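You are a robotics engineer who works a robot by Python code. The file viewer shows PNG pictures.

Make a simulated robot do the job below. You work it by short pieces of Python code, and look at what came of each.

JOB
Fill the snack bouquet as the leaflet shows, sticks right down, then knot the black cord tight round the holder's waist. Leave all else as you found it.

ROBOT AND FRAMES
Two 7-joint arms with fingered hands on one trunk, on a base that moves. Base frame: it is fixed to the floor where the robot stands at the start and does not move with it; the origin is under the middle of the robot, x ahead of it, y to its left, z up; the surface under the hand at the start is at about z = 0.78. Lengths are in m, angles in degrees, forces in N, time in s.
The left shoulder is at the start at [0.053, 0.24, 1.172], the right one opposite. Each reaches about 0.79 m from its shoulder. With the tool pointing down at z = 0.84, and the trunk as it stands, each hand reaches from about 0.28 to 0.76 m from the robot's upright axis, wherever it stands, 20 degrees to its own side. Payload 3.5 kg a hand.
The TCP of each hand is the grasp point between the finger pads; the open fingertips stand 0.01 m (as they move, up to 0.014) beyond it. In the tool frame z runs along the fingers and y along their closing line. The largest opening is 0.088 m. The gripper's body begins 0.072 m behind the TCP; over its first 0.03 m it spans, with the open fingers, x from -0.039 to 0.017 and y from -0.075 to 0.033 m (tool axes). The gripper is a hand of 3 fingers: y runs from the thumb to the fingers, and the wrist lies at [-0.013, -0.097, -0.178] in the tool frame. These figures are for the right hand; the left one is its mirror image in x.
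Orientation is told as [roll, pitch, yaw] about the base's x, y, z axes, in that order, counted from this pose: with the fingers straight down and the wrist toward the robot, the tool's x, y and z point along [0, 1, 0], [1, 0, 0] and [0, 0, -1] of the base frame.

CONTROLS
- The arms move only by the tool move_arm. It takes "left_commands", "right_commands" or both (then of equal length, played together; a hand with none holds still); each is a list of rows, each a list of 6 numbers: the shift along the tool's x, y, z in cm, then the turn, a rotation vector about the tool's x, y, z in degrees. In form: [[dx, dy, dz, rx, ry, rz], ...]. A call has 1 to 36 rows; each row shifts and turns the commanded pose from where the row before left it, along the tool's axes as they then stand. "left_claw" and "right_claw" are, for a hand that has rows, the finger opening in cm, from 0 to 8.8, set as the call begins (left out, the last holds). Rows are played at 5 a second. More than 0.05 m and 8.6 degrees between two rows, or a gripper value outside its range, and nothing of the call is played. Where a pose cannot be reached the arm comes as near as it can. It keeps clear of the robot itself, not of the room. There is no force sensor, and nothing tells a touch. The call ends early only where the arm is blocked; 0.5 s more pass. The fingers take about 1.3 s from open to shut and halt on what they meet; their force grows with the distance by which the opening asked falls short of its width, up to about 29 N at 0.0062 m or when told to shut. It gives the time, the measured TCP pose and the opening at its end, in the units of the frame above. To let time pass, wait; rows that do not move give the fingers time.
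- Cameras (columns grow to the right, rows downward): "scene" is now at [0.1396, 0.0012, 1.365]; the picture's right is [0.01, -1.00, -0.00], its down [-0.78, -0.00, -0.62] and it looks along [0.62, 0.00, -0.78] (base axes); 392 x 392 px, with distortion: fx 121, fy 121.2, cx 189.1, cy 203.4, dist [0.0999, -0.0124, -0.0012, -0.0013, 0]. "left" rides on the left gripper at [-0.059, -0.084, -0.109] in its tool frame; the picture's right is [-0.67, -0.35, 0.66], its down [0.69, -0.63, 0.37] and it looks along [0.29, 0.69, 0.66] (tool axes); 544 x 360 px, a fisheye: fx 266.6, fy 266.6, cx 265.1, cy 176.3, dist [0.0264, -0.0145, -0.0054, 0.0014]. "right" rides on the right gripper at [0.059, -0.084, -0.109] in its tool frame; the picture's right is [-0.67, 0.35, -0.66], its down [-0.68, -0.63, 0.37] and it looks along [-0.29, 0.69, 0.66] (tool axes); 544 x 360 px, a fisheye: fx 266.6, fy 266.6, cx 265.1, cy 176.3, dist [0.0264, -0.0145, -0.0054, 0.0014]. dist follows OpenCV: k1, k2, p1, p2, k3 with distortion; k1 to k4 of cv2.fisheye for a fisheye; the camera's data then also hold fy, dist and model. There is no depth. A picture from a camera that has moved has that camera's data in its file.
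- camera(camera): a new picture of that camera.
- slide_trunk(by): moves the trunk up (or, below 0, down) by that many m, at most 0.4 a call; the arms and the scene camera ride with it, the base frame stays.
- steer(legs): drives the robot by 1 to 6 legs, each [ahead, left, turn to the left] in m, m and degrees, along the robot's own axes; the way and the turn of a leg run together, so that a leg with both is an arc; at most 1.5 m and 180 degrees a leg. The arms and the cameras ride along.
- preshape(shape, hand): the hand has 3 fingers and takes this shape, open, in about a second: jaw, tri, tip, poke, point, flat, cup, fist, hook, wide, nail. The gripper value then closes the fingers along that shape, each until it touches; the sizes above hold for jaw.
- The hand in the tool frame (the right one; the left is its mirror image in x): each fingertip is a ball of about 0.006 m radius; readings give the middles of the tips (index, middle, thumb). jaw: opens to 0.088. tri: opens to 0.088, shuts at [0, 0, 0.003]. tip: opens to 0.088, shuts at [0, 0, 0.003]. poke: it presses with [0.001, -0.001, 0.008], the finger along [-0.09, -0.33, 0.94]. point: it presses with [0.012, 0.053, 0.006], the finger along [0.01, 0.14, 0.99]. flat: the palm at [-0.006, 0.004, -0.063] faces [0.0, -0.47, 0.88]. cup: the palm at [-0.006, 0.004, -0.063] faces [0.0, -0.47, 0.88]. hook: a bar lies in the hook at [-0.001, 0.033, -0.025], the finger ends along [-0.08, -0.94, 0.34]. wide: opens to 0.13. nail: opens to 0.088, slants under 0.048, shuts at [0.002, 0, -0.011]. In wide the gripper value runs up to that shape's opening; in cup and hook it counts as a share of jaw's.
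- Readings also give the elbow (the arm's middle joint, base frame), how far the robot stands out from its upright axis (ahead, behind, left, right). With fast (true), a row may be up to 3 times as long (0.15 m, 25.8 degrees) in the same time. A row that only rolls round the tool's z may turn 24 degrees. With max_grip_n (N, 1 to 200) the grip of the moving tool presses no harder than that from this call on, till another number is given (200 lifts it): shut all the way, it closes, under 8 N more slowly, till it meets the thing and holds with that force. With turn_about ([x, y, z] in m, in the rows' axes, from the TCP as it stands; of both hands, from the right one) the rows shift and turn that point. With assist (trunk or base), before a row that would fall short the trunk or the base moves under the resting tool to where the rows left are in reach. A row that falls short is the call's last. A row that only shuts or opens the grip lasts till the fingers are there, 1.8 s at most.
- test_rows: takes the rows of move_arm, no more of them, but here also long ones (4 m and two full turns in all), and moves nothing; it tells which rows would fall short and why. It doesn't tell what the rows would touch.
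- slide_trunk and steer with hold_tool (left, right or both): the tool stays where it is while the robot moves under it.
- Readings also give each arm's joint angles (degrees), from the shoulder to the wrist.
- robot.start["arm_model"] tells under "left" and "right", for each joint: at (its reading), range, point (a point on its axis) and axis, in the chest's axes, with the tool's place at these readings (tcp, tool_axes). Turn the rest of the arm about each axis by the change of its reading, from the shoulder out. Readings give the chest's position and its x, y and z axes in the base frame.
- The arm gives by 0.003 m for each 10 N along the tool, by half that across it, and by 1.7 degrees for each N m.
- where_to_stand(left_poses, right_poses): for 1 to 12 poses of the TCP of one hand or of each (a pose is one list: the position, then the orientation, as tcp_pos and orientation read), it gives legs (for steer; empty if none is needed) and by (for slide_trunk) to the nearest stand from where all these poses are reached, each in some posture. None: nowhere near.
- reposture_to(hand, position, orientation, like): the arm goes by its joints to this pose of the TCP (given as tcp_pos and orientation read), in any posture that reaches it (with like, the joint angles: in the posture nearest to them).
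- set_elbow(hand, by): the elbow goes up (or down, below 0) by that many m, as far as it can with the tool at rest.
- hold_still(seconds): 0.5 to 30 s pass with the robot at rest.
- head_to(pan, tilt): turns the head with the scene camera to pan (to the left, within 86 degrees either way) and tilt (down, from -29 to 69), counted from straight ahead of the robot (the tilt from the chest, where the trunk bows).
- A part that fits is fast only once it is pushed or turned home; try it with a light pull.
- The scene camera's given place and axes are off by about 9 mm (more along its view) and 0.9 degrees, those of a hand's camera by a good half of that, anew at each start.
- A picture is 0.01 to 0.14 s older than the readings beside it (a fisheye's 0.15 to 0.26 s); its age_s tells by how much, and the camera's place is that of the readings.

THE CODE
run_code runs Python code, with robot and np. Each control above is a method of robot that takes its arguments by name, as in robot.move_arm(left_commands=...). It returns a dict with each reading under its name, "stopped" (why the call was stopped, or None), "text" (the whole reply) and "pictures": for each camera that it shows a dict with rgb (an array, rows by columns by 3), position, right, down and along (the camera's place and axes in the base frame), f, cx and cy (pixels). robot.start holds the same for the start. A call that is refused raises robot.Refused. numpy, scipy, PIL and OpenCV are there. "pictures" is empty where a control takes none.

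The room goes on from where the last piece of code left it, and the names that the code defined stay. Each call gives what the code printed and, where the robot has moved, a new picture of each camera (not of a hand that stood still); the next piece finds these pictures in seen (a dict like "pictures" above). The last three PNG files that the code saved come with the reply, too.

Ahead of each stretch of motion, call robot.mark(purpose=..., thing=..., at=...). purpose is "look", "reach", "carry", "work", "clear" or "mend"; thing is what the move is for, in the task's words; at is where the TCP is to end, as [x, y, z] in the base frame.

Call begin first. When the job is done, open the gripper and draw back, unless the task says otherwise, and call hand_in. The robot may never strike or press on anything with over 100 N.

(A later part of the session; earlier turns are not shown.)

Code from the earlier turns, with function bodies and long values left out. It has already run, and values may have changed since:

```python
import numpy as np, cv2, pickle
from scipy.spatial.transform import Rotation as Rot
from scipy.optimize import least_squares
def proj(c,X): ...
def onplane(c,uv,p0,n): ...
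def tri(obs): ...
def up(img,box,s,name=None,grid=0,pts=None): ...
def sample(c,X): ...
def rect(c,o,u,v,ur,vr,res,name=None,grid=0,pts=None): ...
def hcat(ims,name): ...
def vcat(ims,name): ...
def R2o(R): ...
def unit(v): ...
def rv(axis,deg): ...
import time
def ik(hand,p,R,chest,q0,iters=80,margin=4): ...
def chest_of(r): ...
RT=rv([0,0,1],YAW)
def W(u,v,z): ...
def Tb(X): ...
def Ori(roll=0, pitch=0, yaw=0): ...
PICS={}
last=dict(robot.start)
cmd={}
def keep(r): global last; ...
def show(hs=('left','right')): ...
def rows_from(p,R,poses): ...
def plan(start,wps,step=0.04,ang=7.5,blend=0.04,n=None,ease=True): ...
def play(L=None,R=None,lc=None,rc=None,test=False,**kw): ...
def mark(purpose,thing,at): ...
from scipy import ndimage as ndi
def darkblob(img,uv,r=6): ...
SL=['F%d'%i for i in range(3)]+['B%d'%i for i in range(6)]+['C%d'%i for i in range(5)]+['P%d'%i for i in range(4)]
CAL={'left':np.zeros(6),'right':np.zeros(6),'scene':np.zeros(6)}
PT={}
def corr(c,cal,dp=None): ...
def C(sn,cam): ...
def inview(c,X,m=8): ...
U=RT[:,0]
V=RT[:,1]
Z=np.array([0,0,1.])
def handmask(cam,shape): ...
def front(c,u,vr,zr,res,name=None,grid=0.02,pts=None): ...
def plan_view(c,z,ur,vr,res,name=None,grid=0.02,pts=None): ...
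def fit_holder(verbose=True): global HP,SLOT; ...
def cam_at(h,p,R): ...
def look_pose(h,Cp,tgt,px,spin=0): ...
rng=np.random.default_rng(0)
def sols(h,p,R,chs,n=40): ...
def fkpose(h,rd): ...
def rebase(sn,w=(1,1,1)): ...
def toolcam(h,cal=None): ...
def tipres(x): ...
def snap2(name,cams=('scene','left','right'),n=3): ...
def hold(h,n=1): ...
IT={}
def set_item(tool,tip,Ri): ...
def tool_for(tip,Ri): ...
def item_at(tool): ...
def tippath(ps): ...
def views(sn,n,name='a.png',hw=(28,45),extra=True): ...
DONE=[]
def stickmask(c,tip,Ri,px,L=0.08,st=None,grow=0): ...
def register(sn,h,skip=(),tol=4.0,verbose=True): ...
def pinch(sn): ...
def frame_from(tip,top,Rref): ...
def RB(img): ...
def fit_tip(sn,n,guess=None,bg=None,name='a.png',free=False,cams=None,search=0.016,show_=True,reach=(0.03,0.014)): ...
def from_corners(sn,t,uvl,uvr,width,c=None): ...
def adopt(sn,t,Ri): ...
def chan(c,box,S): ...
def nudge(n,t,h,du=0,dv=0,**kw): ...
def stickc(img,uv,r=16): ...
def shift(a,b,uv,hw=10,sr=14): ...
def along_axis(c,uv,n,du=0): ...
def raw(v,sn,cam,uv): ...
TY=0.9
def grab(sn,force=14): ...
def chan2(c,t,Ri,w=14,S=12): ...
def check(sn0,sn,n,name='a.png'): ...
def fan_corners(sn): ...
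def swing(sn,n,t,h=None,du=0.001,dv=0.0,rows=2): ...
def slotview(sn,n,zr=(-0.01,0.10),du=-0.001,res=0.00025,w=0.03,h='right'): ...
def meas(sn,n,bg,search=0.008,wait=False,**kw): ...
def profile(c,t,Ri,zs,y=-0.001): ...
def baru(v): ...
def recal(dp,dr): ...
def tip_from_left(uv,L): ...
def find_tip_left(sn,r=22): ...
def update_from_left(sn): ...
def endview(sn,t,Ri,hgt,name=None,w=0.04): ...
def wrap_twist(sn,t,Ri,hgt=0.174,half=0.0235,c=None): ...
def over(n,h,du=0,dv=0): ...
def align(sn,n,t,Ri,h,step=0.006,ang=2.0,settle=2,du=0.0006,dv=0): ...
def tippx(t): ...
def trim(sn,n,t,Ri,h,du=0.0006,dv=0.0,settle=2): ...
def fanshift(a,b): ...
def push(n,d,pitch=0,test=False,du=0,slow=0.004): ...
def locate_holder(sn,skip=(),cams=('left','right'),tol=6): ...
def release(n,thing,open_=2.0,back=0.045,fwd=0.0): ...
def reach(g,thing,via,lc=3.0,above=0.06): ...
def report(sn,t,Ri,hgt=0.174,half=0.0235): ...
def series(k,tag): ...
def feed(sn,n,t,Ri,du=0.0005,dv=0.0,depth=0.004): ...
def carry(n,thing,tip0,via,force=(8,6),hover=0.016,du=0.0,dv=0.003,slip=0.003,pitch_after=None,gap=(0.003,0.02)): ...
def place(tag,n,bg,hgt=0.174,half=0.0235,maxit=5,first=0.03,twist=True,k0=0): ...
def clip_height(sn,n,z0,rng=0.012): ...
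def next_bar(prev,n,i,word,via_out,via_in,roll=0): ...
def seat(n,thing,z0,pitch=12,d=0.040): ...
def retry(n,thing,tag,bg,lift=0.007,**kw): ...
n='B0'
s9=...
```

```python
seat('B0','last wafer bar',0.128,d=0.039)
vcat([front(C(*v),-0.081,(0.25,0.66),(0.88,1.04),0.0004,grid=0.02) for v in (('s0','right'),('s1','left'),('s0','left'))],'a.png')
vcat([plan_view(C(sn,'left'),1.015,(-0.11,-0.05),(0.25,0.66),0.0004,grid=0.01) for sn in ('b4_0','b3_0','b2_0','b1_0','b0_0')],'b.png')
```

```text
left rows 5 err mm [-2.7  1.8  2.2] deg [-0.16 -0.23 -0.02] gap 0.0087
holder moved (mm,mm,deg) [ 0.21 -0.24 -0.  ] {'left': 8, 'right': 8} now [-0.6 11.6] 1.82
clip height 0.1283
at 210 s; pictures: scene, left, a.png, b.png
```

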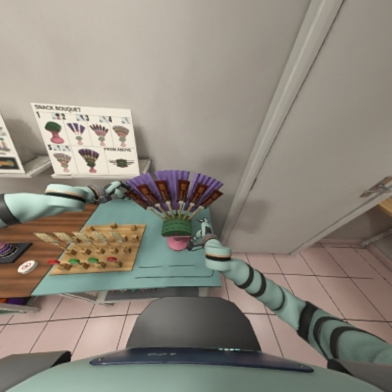

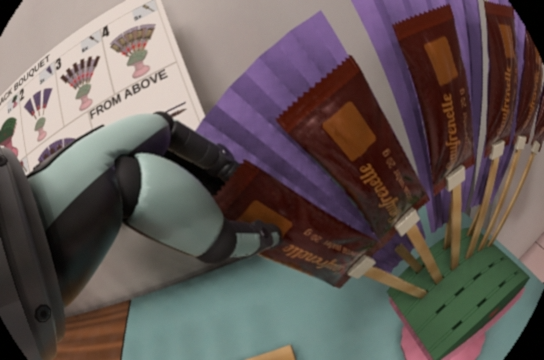

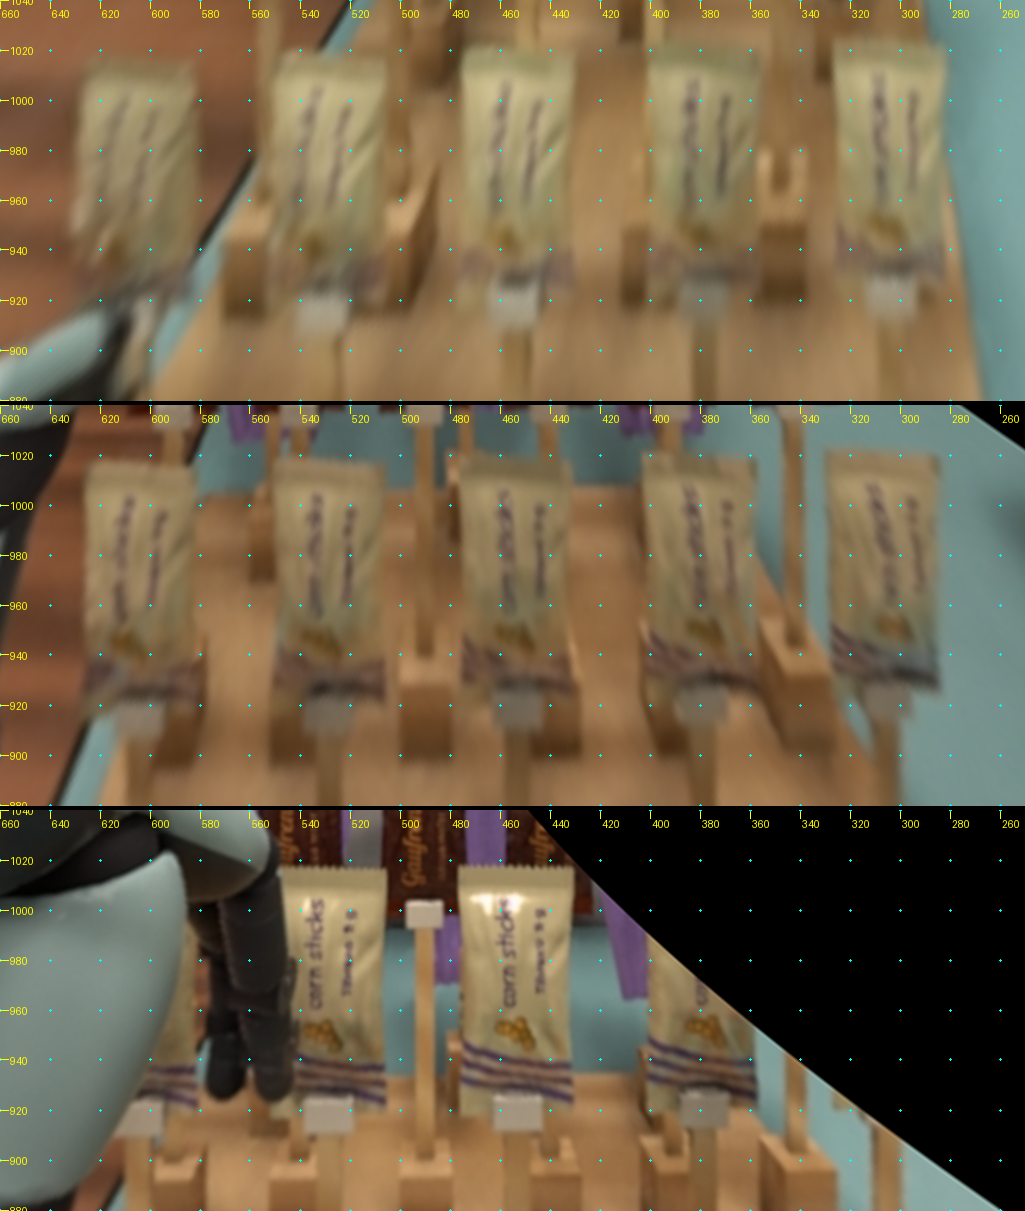

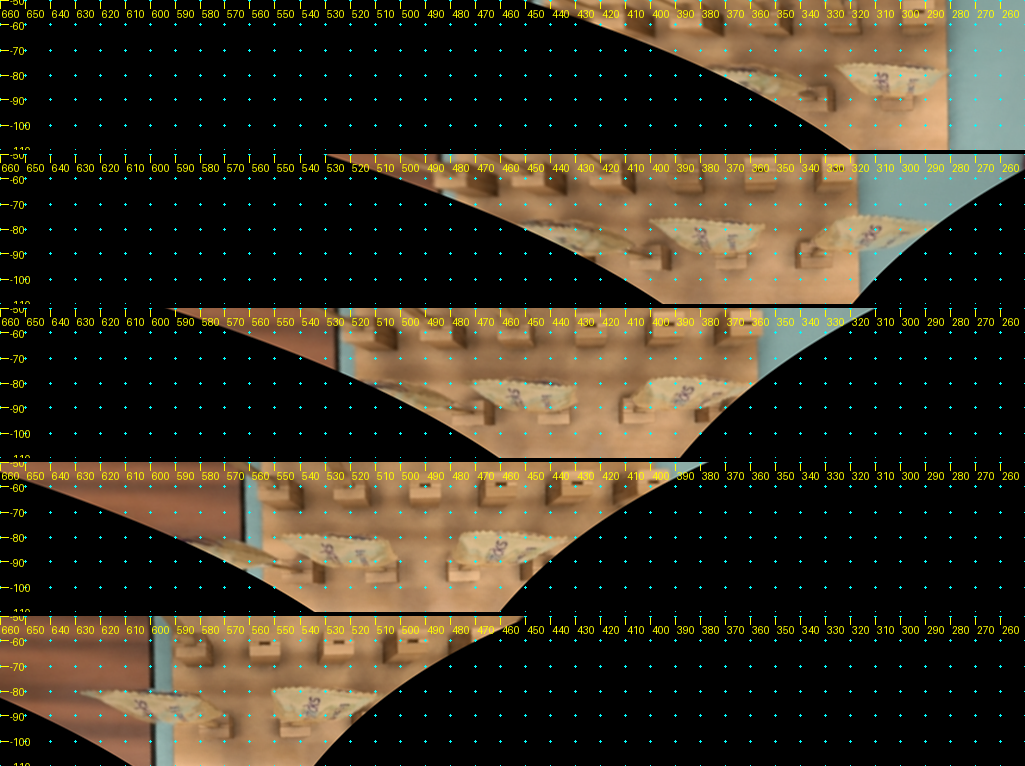

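```python
chs=chest_of(last); cmd['right']=PICS['b0_down']['right']['tool']
for Cp,px,spin in ((W(-0.235,0.005,1.045),(140,170),90),(W(-0.235,0.0,1.045),(140,170),65),(W(-0.235,0.0,1.045),(140,150),50),(W(-0.235,0.0,1.045),(160,110),45)):
    p,R=look_pose('right',Cp,W(-0.03,0.012,0.985),px,spin); q=last['right_joint angles']
    for pp in plan(cmd['right'],[(p,R)]): q,e,pts=ik('right',*pp,chs,q)
    env=np.array([Tb(p+R@np.array(x)) for x in ((0,0.035,-0.028),(0,0.035,-0.068),(0,0,0.009),(-0.02,-0.05,-0.06))])
    print(spin,'tcp',Tb(p).round(3),R2o(RT.T@R).round(),q.round(),round(e,4),'elbow',Tb(pts[3]).round(2),'wrist',Tb(pts[5]).round(2),env.round(3).tolist())
    r=robot.test_rows(right_commands=rows_from(*cmd['right'],plan(cmd['right'],[(p,R)]))); print('   ',r['text'].split('\n')[0])
```

```text
90 tcp [-0.135  0.033  0.949] [ 93.  47. -63.] [-30. -19. -40. 100. -47. -32. 168.] 0.0844 elbow [-0.58 -0.19  1.07] wrist [-0.33 -0.06  1.03] [[-0.15, 0.0, 0.922], [-0.186, -0.017, 0.921], [-0.127, 0.037, 0.949], [-0.211, 0.052, 0.969]]
    right hand would fall short: row 9, 10, 11, 12, 13, 14, 15 (row 9: the arm would meet the robot's body; short by 0.004 m and 2.0 degrees; another posture of the arm reaches the last pose; with assist the robot looks for a place from which the rows are in reach)
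65 tcp [-0.136  0.001  0.944] [ 80.  25. -62.] [-27. -19. -41.  96. -66. -40. 168.] 0.0391 elbow [-0.57 -0.19  1.07] wrist [-0.32 -0.04  1.02] [[-0.144, -0.041, 0.934], [-0.178, -0.062, 0.94], [-0.128, 0.006, 0.943], [-0.214, 0.016, 0.956]]
    right hand would fall short: row 9, 10, 11, 12 (row 9: the arm would meet the robot's body; short by 0.009 m and 4.0 degrees; another posture of the arm reaches the last pose; with assist the robot looks for a place from which the rows are in reach)
50 tcp [-0.138 -0.01   0.943] [ 72.  14. -57.] [-26. -19. -42.  92. -76. -41. 168.] 0.0013 elbow [-0.56 -0.19  1.06] wrist [-0.33 -0.03  1.01] [[-0.141, -0.055, 0.943], [-0.171, -0.078, 0.955], [-0.131, -0.005, 0.94], [-0.217, -0.003, 0.954]]
    right hand would fall short: row 9, 10 (row 9: the arm would meet the robot's body; short by 0.014 m and 6.0 degrees; another posture of the arm reaches the last pose; with assist the robot looks for a place from which the rows are in reach)
45 tcp [-0.142  0.003  0.938] [ 68.  14. -48.] [ -8.  -2. -55.  96. -45. -60. 168.] 0.0001 elbow [-0.5  -0.28  1.03] wrist [-0.32 -0.05  1.01] [[-0.137, -0.042, 0.94], [-0.163, -0.069, 0.954], [-0.136, 0.009, 0.935], [-0.221, -0.003, 0.954]]
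    right hand would fall short: row 9 (row 9: the arm would meet the robot's body; short by 0.003 m and 1.0 degrees; another posture of the arm reaches the last pose; with assist the robot looks for a place from which the rows are in reach)
at 210 s; pictures: scene
```

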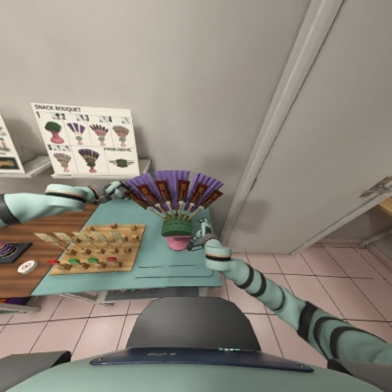

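```python
SPH=np.array([(0.0625,-0.092,-0.117,0.033),(0.03,-0.10,-0.14,0.025),(-0.013,-0.097,-0.178,0.05),(-0.012,-0.06,-0.13,0.04),(-0.01,-0.02,-0.09,0.035),(-0.003,0.02,-0.066,0.024),(-0.002,0.028,-0.028,0.02),(0,0.01,0,0.014),(0,-0.035,-0.06,0.025),(0,-0.025,-0.02,0.012)])
def spheres(h,p,R):
    s=SPH.copy()
    if h=='left': s[:,0]*=-1
    return p+s[:,:3]@R.T,s[:,3]
LS=[];LR=[]
for k in SL[9:]:
    e,Rs,a=SLOT[k]; Ln=0.196 if k[0]=='C' else 0.105
    for h,pit,fw in ((0.02,8,0.014),(-0.02,21,0.007),(-0.044,28,0.003),(0.0,28,0.02)):
        X,r=spheres('left',e-Rs[:,2]*(Ln+h)-Rs[:,1]*fw,Rs@rv([1,0,0],-pit)); LS.append(X); LR.append(r)
        wr=X[2]; d=unit(W(-0.28,0.33,1.36)-wr); LS.append(np.array([wr+d*x for x in (0.05,0.1,0.15)])); LR.append([0.045]*3)
    LS.append(np.array([e-Rs[:,2]*x for x in np.arange(0,Ln,0.02)])); LR.append([0.01+0.018*(x>Ln-0.11) for x in np.arange(0,Ln,0.02)])
LS=np.vstack(LS); LR=np.concatenate(LR)
tips=np.array([SLOT[k][0]-SLOT[k][1][:,2]*h for k in SL[9:] for h in (0,0.02)]); mk=handmask('right',(360,544))
def score(x,verbose=False):
    p,R=look_pose('right',W(*x[:3]),W(-0.03,0.012,0.985),x[3:5],x[5]); X,r=spheres('right',p,R); q=Tb(X)
    cl=(np.linalg.norm(X[:,None]-LS[None],axis=2)-r[:,None]-LR[None]).min()
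    dfoam=(np.linalg.norm(np.maximum(np.abs(q-[0,0.012,0.955])-[0.058,0.087,0.032],0),axis=1)-r).min()
    c=cam_at('right',p,R); uv=proj(c,tips); edge=min(uv[:,0].min(),uv[:,1].min(),360-uv[:,1].max(),265-np.hypot(*(uv-[265,176]).T).max())
    occ=(mk[np.clip(uv[:,1],0,359).astype(int),np.clip(uv[:,0],0,543).astype(int)]==0).sum()
    graz=min(unit(c['position']-SLOT[k][0])@(-SLOT[k][1][:,2]) for k in SL[9:])
    qq,e,pts=ik('right',p,R,chs,last['right_joint angles'],25,margin=10)
    s=min(cl,0.03)*100+min(dfoam,0.025)*100+min(edge,25)*0.1-occ*0.5+min(graz,0.12)*25-e*200+min(Tb(pts[5])[0]+0.29,0)*100-np.linalg.norm(c['position']-W(-0.03,0.012,0.985))*6
    if verbose: print(x.round(3),'clear',round(cl,3),'foam',round(dfoam,3),'edge',round(edge),'occ',occ,'graz',round(graz,2),qq.round(),round(e,4),'wrist',Tb(pts[5]).round(2),'tcp',Tb(p).round(3),R2o(RT.T@R).round())
    return s
best=[]
t0=time.time()
for rep in range(3):
    x=np.array([[-0.22,-0.02,1.04,150,120,25],[-0.21,0.03,1.04,200,60,20],[-0.2,0.0,1.03,120,100,35]][rep],float); s=score(x); sg=np.array([0.012,0.02,0.01,20,20,8])
    for i in range(260):
        y=x+sg*rng.normal(size=6)*(1 if i<150 else 0.4); s2_=score(y)
        if s2_>s: x,s=y,s2_
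    print(round(s,2),end=' '); score(x,True); best.append((s,x))
print(time.time()-t0)
```

```text
8.71 [ -0.211   0.005   1.029 178.148 113.195  29.846] clear 0.021 foam 0.027 edge 67 occ 0 graz 0.11 [ -5.  -3. -50.  92. -50. -54. 155.] 0.0 wrist [-0.29 -0.06  1.  ] tcp [-0.108 -0.006  0.934] [ 64.   1. -44.]
9.68 [ -0.242  -0.002   1.039 290.757  84.833  10.576] clear 0.03 foam 0.042 edge 55 occ 0 graz 0.12 [ 10.  14. -63. 100. -26. -47. 139.] 0.0 wrist [-0.28 -0.1   1.02] tcp [-0.14   0.029  0.946] [ 60.  -4. -16.]
8.5 [ -0.21    0.009   1.02  186.068  92.889  40.603] clear 0.03 foam 0.026 edge 33 occ 0 graz 0.06 [-11. -12. -41.  84. -68. -35. 162.] 0.0 wrist [-0.29 -0.05  0.98] tcp [-0.107  0.017  0.923] [ 72.   9. -43.]
8.507930040359497
at 210 s; pictures: none, as the robot has not moved
```

```python
for x in ([-0.24,-0.002,1.036,255,108,16],[-0.238,-0.002,1.033,250,112,20]):
    x=np.array(x,float); score(x,True)
x=np.array([-0.238,-0.002,1.034,252,110,18]); score(x,True)
OB2=look_pose('right',W(*x[:3]),W(-0.03,0.012,0.985),x[3:5],x[5])
mid=(W(-0.135,-0.07,0.985),Rot.from_matrix([cmd['right'][1],OB2[1]]).mean().as_matrix())
pr=plan(cmd['right'],[mid,OB2],step=0.025,ang=5)
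print(min((np.linalg.norm(np.maximum(np.abs(Tb(spheres('right',*q)[0])-[0,0.012,0.955])-[0.058,0.087,0.032],0),axis=1)-SPH[:,3]).min() for q in pr))
r=robot.test_rows(right_commands=rows_from(*cmd['right'],pr)); print(r['text'])
```

```text
[ -0.24   -0.002   1.036 255.    108.     16.   ] clear 0.029 foam 0.037 edge 75 occ 0 graz 0.11 [  7.  12. -62.  99. -38. -52. 150.] 0.0 wrist [-0.29 -0.09  1.01] tcp [-0.128  0.014  0.951] [ 62.  -7. -25.]
[ -0.238  -0.002   1.033 250.    112.     20.   ] clear 0.027 foam 0.035 edge 77 occ 0 graz 0.1 [  6.  10. -61.  97. -45. -50. 156.] 0.0001 wrist [-0.29 -0.09  1.  ] tcp [-0.124  0.015  0.95 ] [ 66.  -6. -27.]
[ -0.238  -0.002   1.034 252.    110.     18.   ] clear 0.027 foam 0.035 edge 76 occ 0 graz 0.1 [  7.  11. -61.  98. -42. -51. 153.] 0.0 wrist [-0.29 -0.09  1.  ] tcp [-0.125  0.015  0.95 ] [ 64.  -7. -26.]
0.034900101237519174
every row is in reach
right fingertips at the last pose, as now bent (base frame): [[0.576, -0.297, 0.96], [0.577, -0.303, 0.947], [0.483, -0.267, 0.944]]
at 210 s; pictures: scene
```

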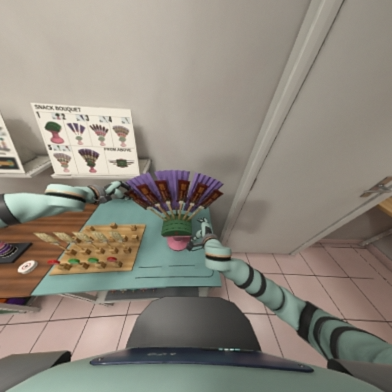

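```python
p,R=release('B0','last wafer bar')
CORNV=[0.603,0.528,0.453,0.378,0.303]
def cornu(v): return -0.0757-(v-0.303)*0.016
v=CORNV[4]; g=(W(cornu(v),v,0.989),Ori(-5,4,TY))
mark('reach','first corn-stick bag',g[0])
wl=[(p+Z*0.012+V*0.012-U*0.03,R),(W(-0.07,0.28,1.14),Ori(-12,6,TY)),(g[0]+Z*0.06,g[1]),g]
N=max(len(plan(cmd['left'],wl,step=0.04,blend=0.03)),len(pr))
pl=plan(cmd['left'],wl,step=0.04,blend=0.03,n=N); pr=plan(cmd['right'],[mid,OB2],step=0.025,ang=5,n=N)
play(L=pl+[pl[-1]],R=pr+[pr[-1]],lc=3.2,rc=1.5)
keep(robot.hold_still(seconds=0.5))
s=snap2('c4_0'); show()
c=C('c4_0','left'); cr=C('c4_0','right')
hcat([up(c['rgb'],(180,120,420,330),2,grid=20,pts=[proj(c,W(cornu(v),v+d,1.017)) for d in(-0.0225,0,0.0225)]),up(cr['rgb'],(150,40,350,180),4.4,grid=20,pts=[proj(cr,SLOT[k][0]) for k in SL[9:]])],'a.png')
```

```text
left rows 5 err mm [-0.3  0.2 -0.2] deg [-0.37 -0.05 -0.18] gap 0.0193
left rows 10 err mm [ 1.7  0.4 -1.7] deg [-0.09 -0.02 -0.06] gap 0.0304
right rows 10 err mm [ 0.7 -0.3 -0.4] deg [-0.    0.22  0.12] gap 0.0143
left uvz [-0.0741  0.3037  0.9873] rpy(table) [-5.1 -4.   1.2] gap 0.0304 q [36.7, 89.5, -72.3, 116.2, 31.4, -34.8, 92.7] elb [-0.37  0.45  1.33]
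right uvz [-0.1247  0.0146  0.9497] rpy(table) [ 63.9  -6.5 -25.9] gap 0.0143 q [6.8, 10.9, -61.8, 97.9, -41.3, -51.5, 153.1] elb [-0.42 -0.34  1.03]
t 214.6 stopped None
at 215 s; pictures: scene, right, left, a.png
```

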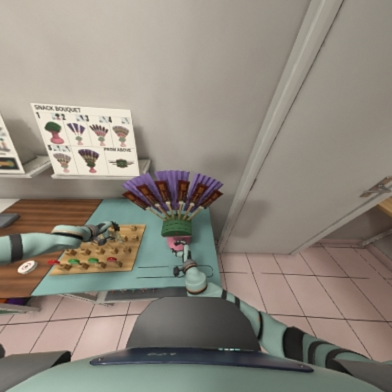

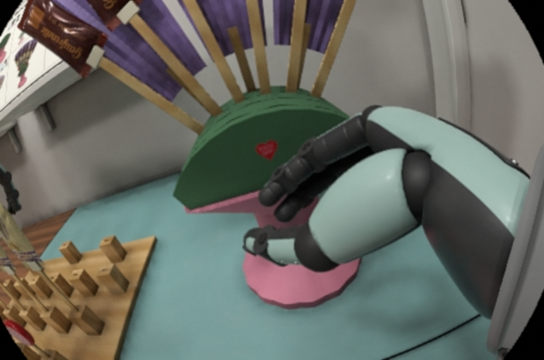

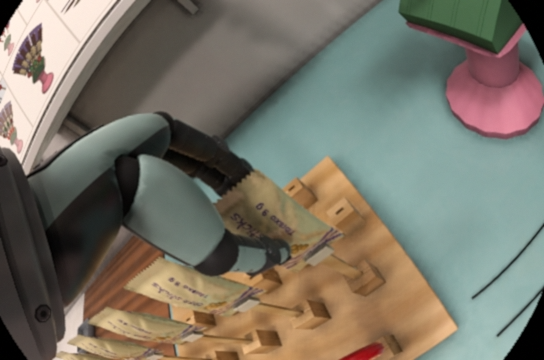

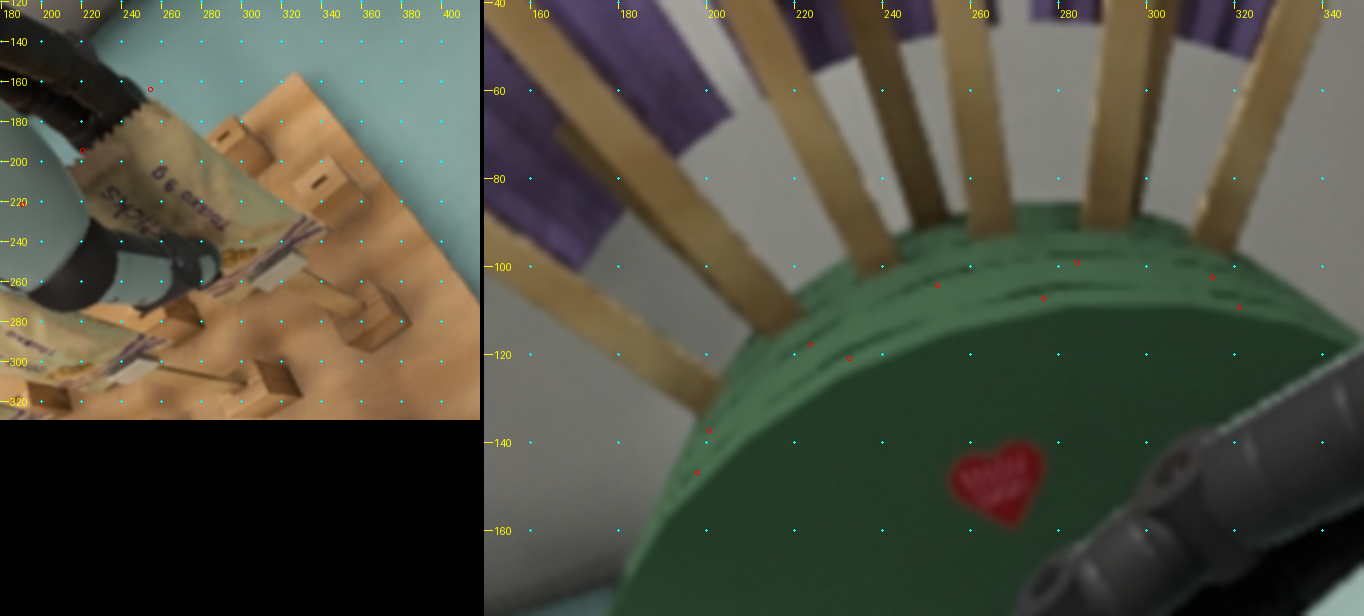

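```python
def heart_px(c,X,r=22):
    uv=proj(c,X).round().astype(int)
    if not inview(c,X,r+1): return None
    f=c['rgb'][uv[1]-r:uv[1]+r+1,uv[0]-r:uv[0]+r+1].astype(float); a=f[...,0]-f[...,1]; bg=np.median(a); a=a-bg
    yy,xx=np.mgrid[-r:r+1,-r:r+1]; pk=np.unravel_index(np.argmax(a*(np.hypot(xx,yy)<9)),a.shape); hi=a[pk]
    if hi<25: return None
    lab,k=ndi.label(a>0.3*hi); m=lab==lab[pk]
    if m[0].any() or m[-1].any() or m[:,0].any() or m[:,-1].any(): return None
    w=np.clip((a/hi-0.3)/0.3,0,1)*m; return uv+np.array([(w*xx).sum(),(w*yy).sum()])/w.sum()
def hframe(): return W(HP[0],HP[1],HP[2]),RT@rv([0,0,1],HP[3])
o_,Rh=hframe(); Xh=o_+Rh@np.array([-0.056,0,0.078]); res_=[]
for sn in ('b3_0','b2_0','b1_0','b0_0','b0_down','b1_down'):
    c=register(sn,'right',verbose=False); uv=heart_px(c,Xh); res_.append((onplane(c,uv,Xh,Rh[:,0])-o_)@Rh)
print(np.array(res_)*1000)
cr=corr(PICS['c4_0']['right'],CAL['right']); uv=heart_px(cr,Xh); print('now',uv,(onplane(cr,uv,Xh,Rh[:,0])-o_)@Rh*1000)
# depth of the front face from its edge in the top views
c=register('b3_2','left',verbose=False); rect(c,o_+Rh@np.array([0,0,0.1053]),-Rh[:,1],Rh[:,0],(-0.03,0.03),(0.0,-0.07),0.00015,'a.png',grid=0.005)
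```

```text
[[-56.       0.2149  77.8746]
 [-56.       0.1878  77.8565]
 [-56.       0.1733  77.9532]
 [-56.       0.1459  77.9974]
 [-56.       0.1344  77.8781]
 [-56.       0.1989  77.9943]]
now [266.749  148.9554] [-56.      -1.2632  79.726 ]
at 215 s; pictures: a.png
```

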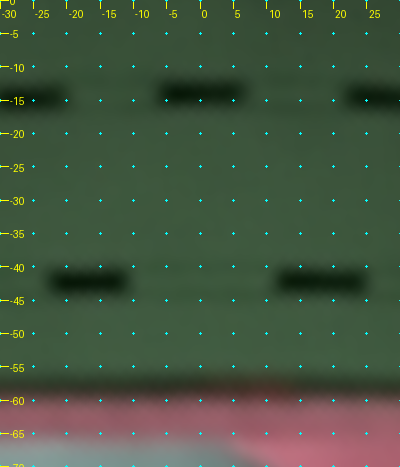

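```python
Xh=o_+Rh@np.array([-0.0567,0,0.078]); HEART=np.mean([(onplane(c,heart_px(c,Xh),Xh,Rh[:,0])-o_)@Rh for c in [register(sn,'right',verbose=False) for sn in ('b3_0','b2_0','b1_0','b0_0')]],0); print(HEART)
lib10=r'''
def heart(): o_,Rh=hframe(); return o_+Rh@HEART
def marks(c,h,skip=(),tol=4.0):
    X=[];UV=[];SG=[]
    for k in SL:
        if k in DONE or k in skip: continue
        e,Rs,a=SLOT[k]
        if not inview(c,e,13) or unit(c['position']-e)@(-Rs[:,2])<0.3: continue
        uv=proj(c,e); b=darkblob(c['rgb'],uv,8 if (h=='right' or np.linalg.norm(c['position']-e)<0.3) else 6)
        if b is None or b[1]<0.35 or np.linalg.norm(b[0]-uv)>tol: continue
        X.append(e);UV.append(b[0]);SG.append(0.35)
    if X:
        d=np.array(UV)-proj(c,np.array(X)); ok=np.linalg.norm(d-np.median(d,0),axis=1)<1.5
        if ok.any(): X=[x for x,o in zip(X,ok) if o];UV=[x for x,o in zip(UV,ok) if o];SG=[x for x,o in zip(SG,ok) if o]
    Xh=heart()
    if unit(c['position']-Xh)@(-hframe()[1][:,0])>0.3:
        uv=heart_px(c,Xh)
        if uv is not None and np.linalg.norm(uv-proj(c,Xh))<tol+3: X.append(Xh);UV.append(uv);SG.append(0.2 if h=='right' else 0.6)
    return np.array(X),np.array(UV),np.array(SG)
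def register(sn,h,skip=(),tol=4.0,verbose=True):
    c=corr(PICS[sn][h],CAL[h]); X,UV,SG=marks(c,h,skip,tol)
    if len(X)==0:
        if verbose: print('  reg',h,'nothing')
        return c
    sg=np.r_[[np.radians(0.3)]*3,[0.0012]*3]
    s=least_squares(lambda x:np.r_[((proj(corr(c,x),X)-UV)/SG[:,None]).ravel(),x/sg],np.zeros(6),loss='soft_l1',x_scale=sg); c2=corr(c,s.x)
    if verbose: print('  reg',h,len(X),'shift px',np.median(UV-proj(c,X),0).round(1),'rms',np.sqrt(((proj(c2,X)-UV)**2).mean()).round(2))
    return c2
def locate_holder(sn,skip=(),cams=('left',),tol=6):
    cs={h:corr(PICS[sn][h],CAL[h]) for h in cams}; ob={h:marks(c,h,skip,tol) for h,c in cs.items()}; ob={h:v for h,v in ob.items() if len(v[0])>=2}
    if not ob: print('holder: not enough marks'); return
    c0=W(HP[0],HP[1],0)
    def mv(X,x): return (X-c0)@rv([0,0,1],x[2]).T+c0+RT@np.array([x[0],x[1],0])/1000
    sg=np.r_[[np.radians(0.12)]*3,[0.0006]*3]
    def f(x): return np.concatenate([np.r_[((proj(corr(cs[h],x[3+6*i:9+6*i]*sg),mv(ob[h][0],x))-ob[h][1])/ob[h][2][:,None]).ravel(),x[3+6*i:9+6*i]] for i,h in enumerate(ob)]+[x[:3]/[0.8,0.8,1.0]])
    s=least_squares(f,np.zeros(3+6*len(ob)),loss='soft_l1'); x=s.x
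    for k in SL: PT[k]=mv(PT[k],x)
    fit_holder(False); print('holder moved (mm,mm,deg)',x[:3].round(2),{h:len(v[0]) for h,v in ob.items()},'now',(HP[:2]*1000).round(1),HP[3].round(2))
def push_front(n,plan_,test=False):
    """plan_: rows of (depth, lean, extra pitch); the pinch goes round the slot's mouth"""
    e,Rs,a=SLOT[n]; p,R=cmd['left']; L=np.linalg.norm(IT['t']); d0=IT['depth']; l0=IT['lean']
    def at(d,l): return -(Rs@rv([1,0,0],l))[:,2]*(L-d)
    rows=[(p+at(d,l)-at(d0,l0),Rs@rv([1,0,0],l-l0)@Rs.T@R@rv([1,0,0],-pt)) for d,l,pt in plan_]
    return play(L=rows,test=test)
'''
open('lib10.py','w').write(lib10); exec(lib10)
cr=register('c4_0','right'); up(cr['rgb'],(180,70,350,170),6,'a.png',pts=[proj(cr,SLOT[k][0]) for k in SL[3:]])
CPUSH=[(0.010,-3.5,5),(0.016,-2.6,11),(0.023,-2.0,16),(0.031,-1.5,20),(0.039,-1.2,21),(0.0435,-1.2,21)]
n='C4'; IT['lean']=-4; sv=cmd['left']; set_item(cmd['left'],W(cornu(v),v,0.791),Ori(0,0,TY))
ps=plan(cmd['left'],[(sv[0]+Z*0.12,sv[1]),tool_for(W(-0.06,0.12,1.025),Ori(5,0,TY)),over(n,0.016),over(n,-0.004)])
e,Rs,a=SLOT[n]; q=over(n,-0.004); ps+=[(q[0]+Rs[:,2]*(d-0.004)+Rs[:,1]*0.01,q[1]@rv([1,0,0],-pt)) for d,l,pt in CPUSH]
play(L=ps,test=True)
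```

```text
[-0.0567 -0.0001  0.0788]
  reg right 1 shift px [ 1. -2.] rms 0.01
TEST 23 every row is in reach
left fingertips at the last pose, as now bent (base frame): [[0.676, -0.408, 1.109], [0.673, -0.395, 1.116], [0.634, -0.4, 1.093]]
at 215 s; pictures: scene, a.png
```

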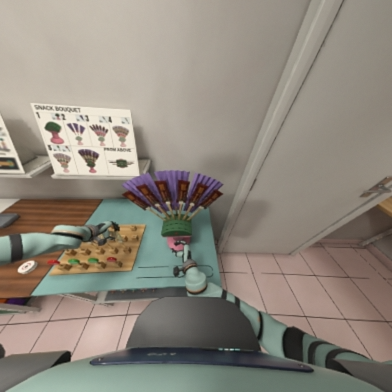

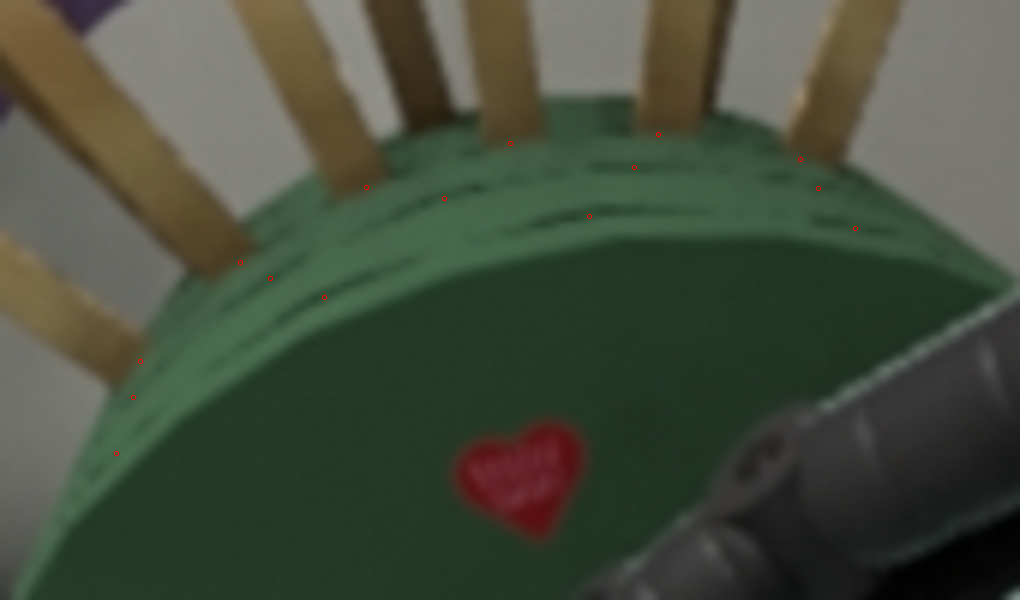

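```python
p,R=cmd['left']; q=(p-U*0.003+V*0.001,R); cmd0=cmd['left']
def carry(n,thing,tip0,via,force=(8,6),hover=0.016,du=0.0,dv=0.003,slip=0.003,pitch_after=None,gap=(0.003,0.022),trim_=None):
    p,R=cmd['left']
    play(L=hold('left') if trim_ is None else [(p+trim_,R)]*3,lc=0,max_grip_n=force[0]); print('tips',last['left_fingertips'])
    assert gap[0]<=last['left_finger_gap']<=gap[1],'gap'
    p,R=cmd['left']; set_item(cmd['left'],tip0-Z*slip,Ori(0,0,TY))
    if pitch_after is not None:
        cur=np.degrees(np.arcsin(-IT['t'][1]/np.linalg.norm(IT['t']))); Q=rv([1,0,0],pitch_after-cur); IT['t']=Q@IT['t']; IT['R']=Q@IT['R']
    mark('carry',thing,over(n,-0.04)[0])
    up_=[(p+Z*z,R) for z in (0.004,0.014,0.030,0.050)]
    wps=[(p+Z*0.07,R)]+[tool_for(W(*q[:3]),Ori(q[3],0,TY)) for q in via]+[over(n,hover,du=du,dv=dv)]
    ps=plan(up_[-1],wps,step=0.038,blend=0.05)
    if force[1]!=force[0]:
        play(L=up_); r=play(L=ps,max_grip_n=force[1])
    else: r=play(L=up_+ps)
    assert not r['stopped']
carry(n,'first corn-stick bag',W(-0.078,0.3045,0.794),[(-0.075,0.21,0.97,0),(-0.06,0.12,1.025,4),(-0.04,0.0,1.02,22)],pitch_after=4,trim_=-U*0.003+V*0.001,dv=0.004,hover=0.014)
t,Ri=meas('c4_1',n,'c4_0',0.02,wait=True); Rt=report('c4_1',t,Ri,0.123,0.0225)
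```

```text
left rows 3 err mm [ 0.4  0.4 -0.6] deg [-0.09 -0.02 -0.06] gap 0.0096
tips [[-0.0056, 0.0088, 0.0029], [0.0097, 0.0082, 0.0039], [0.0004, -0.0149, 0.003]]
left rows 4 err mm [ 1.4  1.3 -1.3] deg [-0.09 -0.02 -0.06] gap 0.0073
left rows 16 err mm [-1.3 -0.7 -3.8] deg [0.1  0.   0.26] gap 0.0081
  reg left 6 shift px [ 0.1 -0.7] rms 0.18
  reg right 1 shift px [ 2.5 -2.2] rms 0.02
  tip: left 1.9  back 0.3  above 6.9 mm | rot [-5.2  0.3 -0.1] | len 202.4 rms [np.float64(0.06), np.float64(0.16)]
px [370.2 277.5] twist (np.float64(22.0), np.float64(-1.8)) [[-0.0053, 0.0086, 0.0039], [0.0087, 0.0101, 0.0033], [0.0, -0.0144, 0.0031]] 222.1
at 222 s; pictures: scene, left, a.png
```

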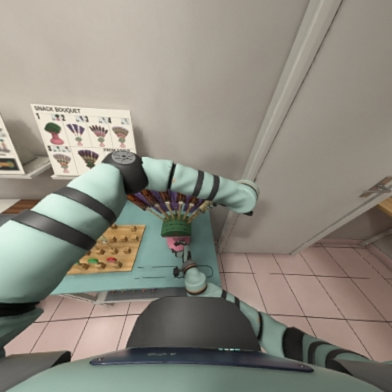

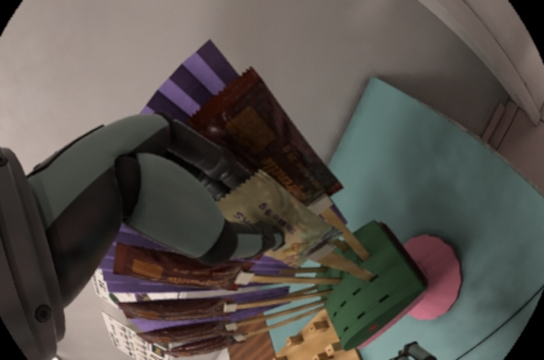

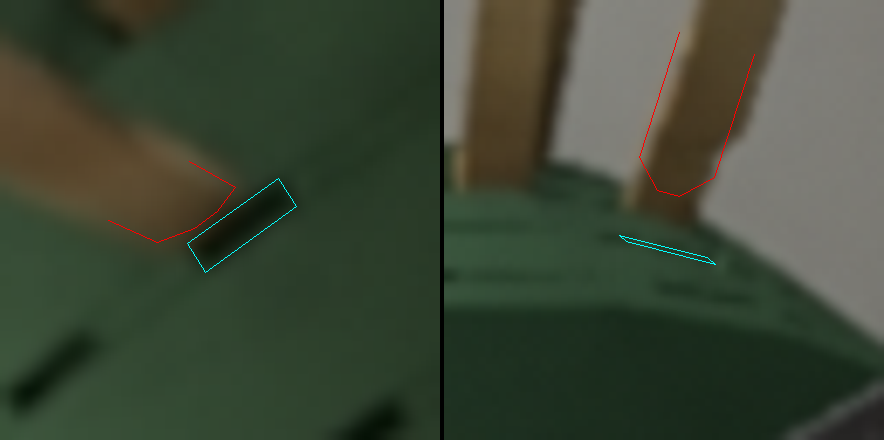

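```python
c=IT['cs']['left']; top=pinch('c4_1'); d=unit(t-c['position']); o=c['position']-top; b=o@d; t=c['position']+d*(-b+np.sqrt(b*b-o@o+0.198**2)); Ri=frame_from(t,top,Ri); e,Rs,a=SLOT[n]; print((t-e)@Rs*1000)
hcat([endview('c4_1',t,Ri,0.123),endview('c4_1',t,Ri,0.223),rect(c,t,-Ri[:,0],-Ri[:,2],(-0.04,0.04),(0.245,0.09),0.0004,grid=0.01)],'a.png')
```

```text
[  1.1094  -1.4547 -11.2397]
at 222 s; pictures: a.png
```

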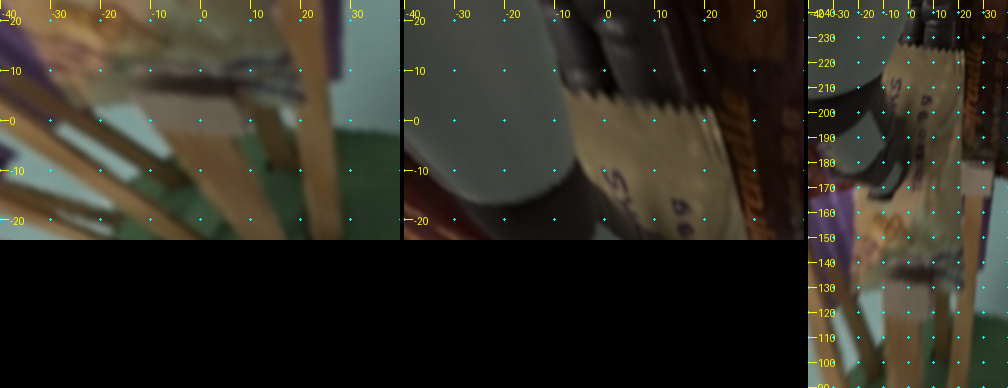

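```python
def top_twist(t,Ri,hgt,c=None):
    c=c or IT['cs']['left']; res=0.0003; xs=np.arange(-0.018,0.004,res); ys=np.arange(-0.018,0.018,res)
    X=t-Ri[:,2]*hgt+xs[None,:,None]*Ri[:,0]+ys[:,None,None]*Ri[:,1]; f=sample(c,X).astype(float); f=np.log(np.clip(f[...,1]*1.5-f[...,2]*0.5,0,None)+10)
    gy=-ndi.gaussian_filter(f,(3,5),order=(1,0)); best=None; j=np.arange(len(xs))
    for a in np.arange(-20,20.1,0.5):
        for y0 in np.arange(-0.009,0.009,0.0003):
            i=np.round((y0+xs*np.tan(np.radians(a))-ys[0])/res).astype(int); sc=gy[i,j].mean()
            if best is None or sc>best[0]: best=(sc,a,y0)
    return best[1],round(best[2]*1000,1)
tw=top_twist(t,Ri,0.223); print(tw)
align('c4_1',n,t,Ri@rv([0,0,1],5),0.0035,du=0.0003,settle=0)
t,Ri=meas('c4_2',n,'c4_0',0.006,wait=True); print(top_twist(t,Ri,0.223),tippx(t))
```

```text
(np.float64(9.5), np.float64(5.1))
left rows 3 err mm [ 0.2 -0.4 -1. ] deg [ 0.06 -0.17  0.19] gap 0.0081
  reg left 6 shift px [-0.6 -1.1] rms 0.15
  reg right 1 shift px [ 2.3 -2.1] rms 0.02
  tip: left 1.6  back 2.7  above 3.0 mm | rot [-4.4  0.1  0. ] | len 200.5 rms [np.float64(0.07), np.float64(0.13)]
(np.float64(4.5), np.float64(7.2)) [369.4 277.2]
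at 224 s; pictures: scene, left, a.png
```

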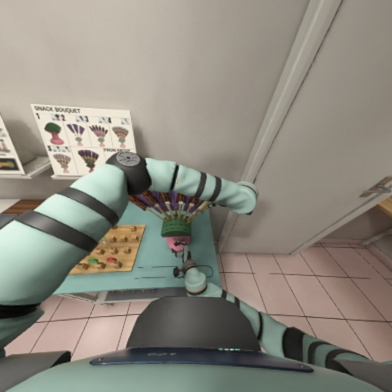

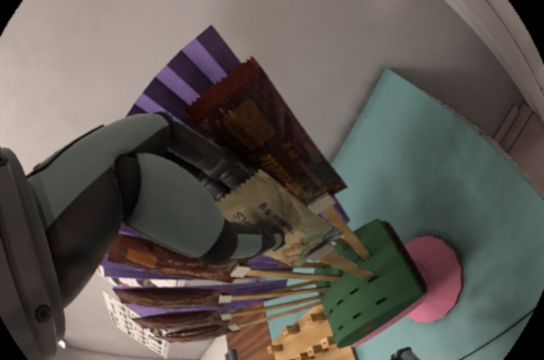

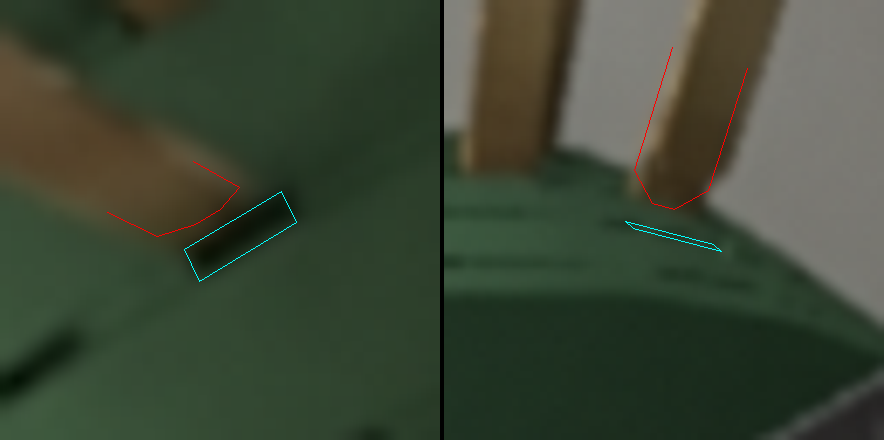

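```python
def enh(img,box,S): 
    f=np.clip((img.astype(float)-15)*2.2,0,255).astype(np.uint8); return up(f,box,S,grid=10)
box=(298,62,343,112)
hcat([enh(PICS[k]['right']['rgb'],box,10) for k in ('c4_0','c4_1','c4_2')],'a.png')
c=IT['cs']['left']; cr=IT['cs']['right']; d=unit(t-c['position'])
for s_ in (0,0.002,0.004,0.006):
    tt=t-d*s_; print(((tt-e)@Rs*1000).round(1),proj(cr,tt).round(1),round(np.linalg.norm(tt-pinch('c4_2'))*1000,1))
```

```text
[ 1.6  2.7 -3. ] [312.4  96.5] 200.5
[ 1.2  2.  -4.9] [313.6  94.8] 198.6
[ 0.9  1.4 -6.7] [314.8  93. ] 196.7
[ 0.5  0.7 -8.6] [315.9  91.2] 194.8
at 224 s; pictures: a.png
```

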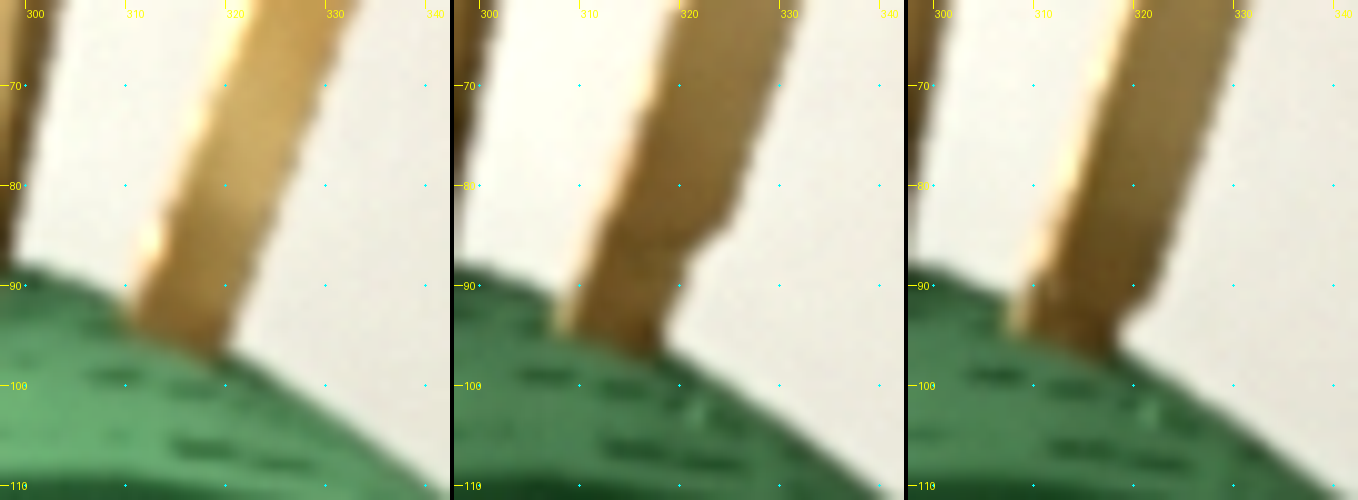

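```python
for k in range(2): locate_holder('c4_2',skip=(n,),cams=('left',))
cr=register('c4_2','right'); c=register('c4_2','left',skip=(n,)); e,Rs,a=SLOT[n]
tt,err=tri([(c,(369.4,277.2)),(cr,(315,93.8))]); print((tt-e)@Rs*1000,err)
trim('c4_2',n,tt,Ri,0.0025,du=0.0005,settle=0)
t,Ri=meas('c4_3',n,'c4_0',0.004,wait=True,reach=(0.03,0.004)); print(top_twist(t,Ri,0.223),tippx(t))
hcat([enh(PICS[k]['right']['rgb'],box,10) for k in ('c4_2','c4_3')],'b.png')
```

```text
holder moved (mm,mm,deg) [ 0.72 -0.07  0.07] {'left': 6} now [ 0.1 11.5] 1.89
holder moved (mm,mm,deg) [ 0.37 -0.04 -0.02] {'left': 6} now [ 0.5 11.5] 1.87
  reg right 1 shift px [ 2.1 -1.5] rms 0.01
  reg left 6 shift px [-0.4 -0.3] rms 0.16
[ 0.6065  1.2591 -6.5074] [array([ 0.3, -0. ]), array([-0.3, -0.2])]
left rows 1 err mm [-0.4 -0.8 -2.2] deg [ 0.14 -0.16 -0.03] gap 0.0081
  reg left 6 shift px [ 0.3 -0.5] rms 0.06
  reg right 1 shift px [ 2.2 -1.5] rms 0.01
  tip: left 1.7  back 0.6  above 3.4 mm | rot [-3.8  0.1  0.1] | len 195.7 rms [np.float64(0.08), np.float64(0.1)]
(np.float64(3.5), np.float64(1.5)) [369.5 277.9]
at 225 s; pictures: scene, a.png, b.png
```

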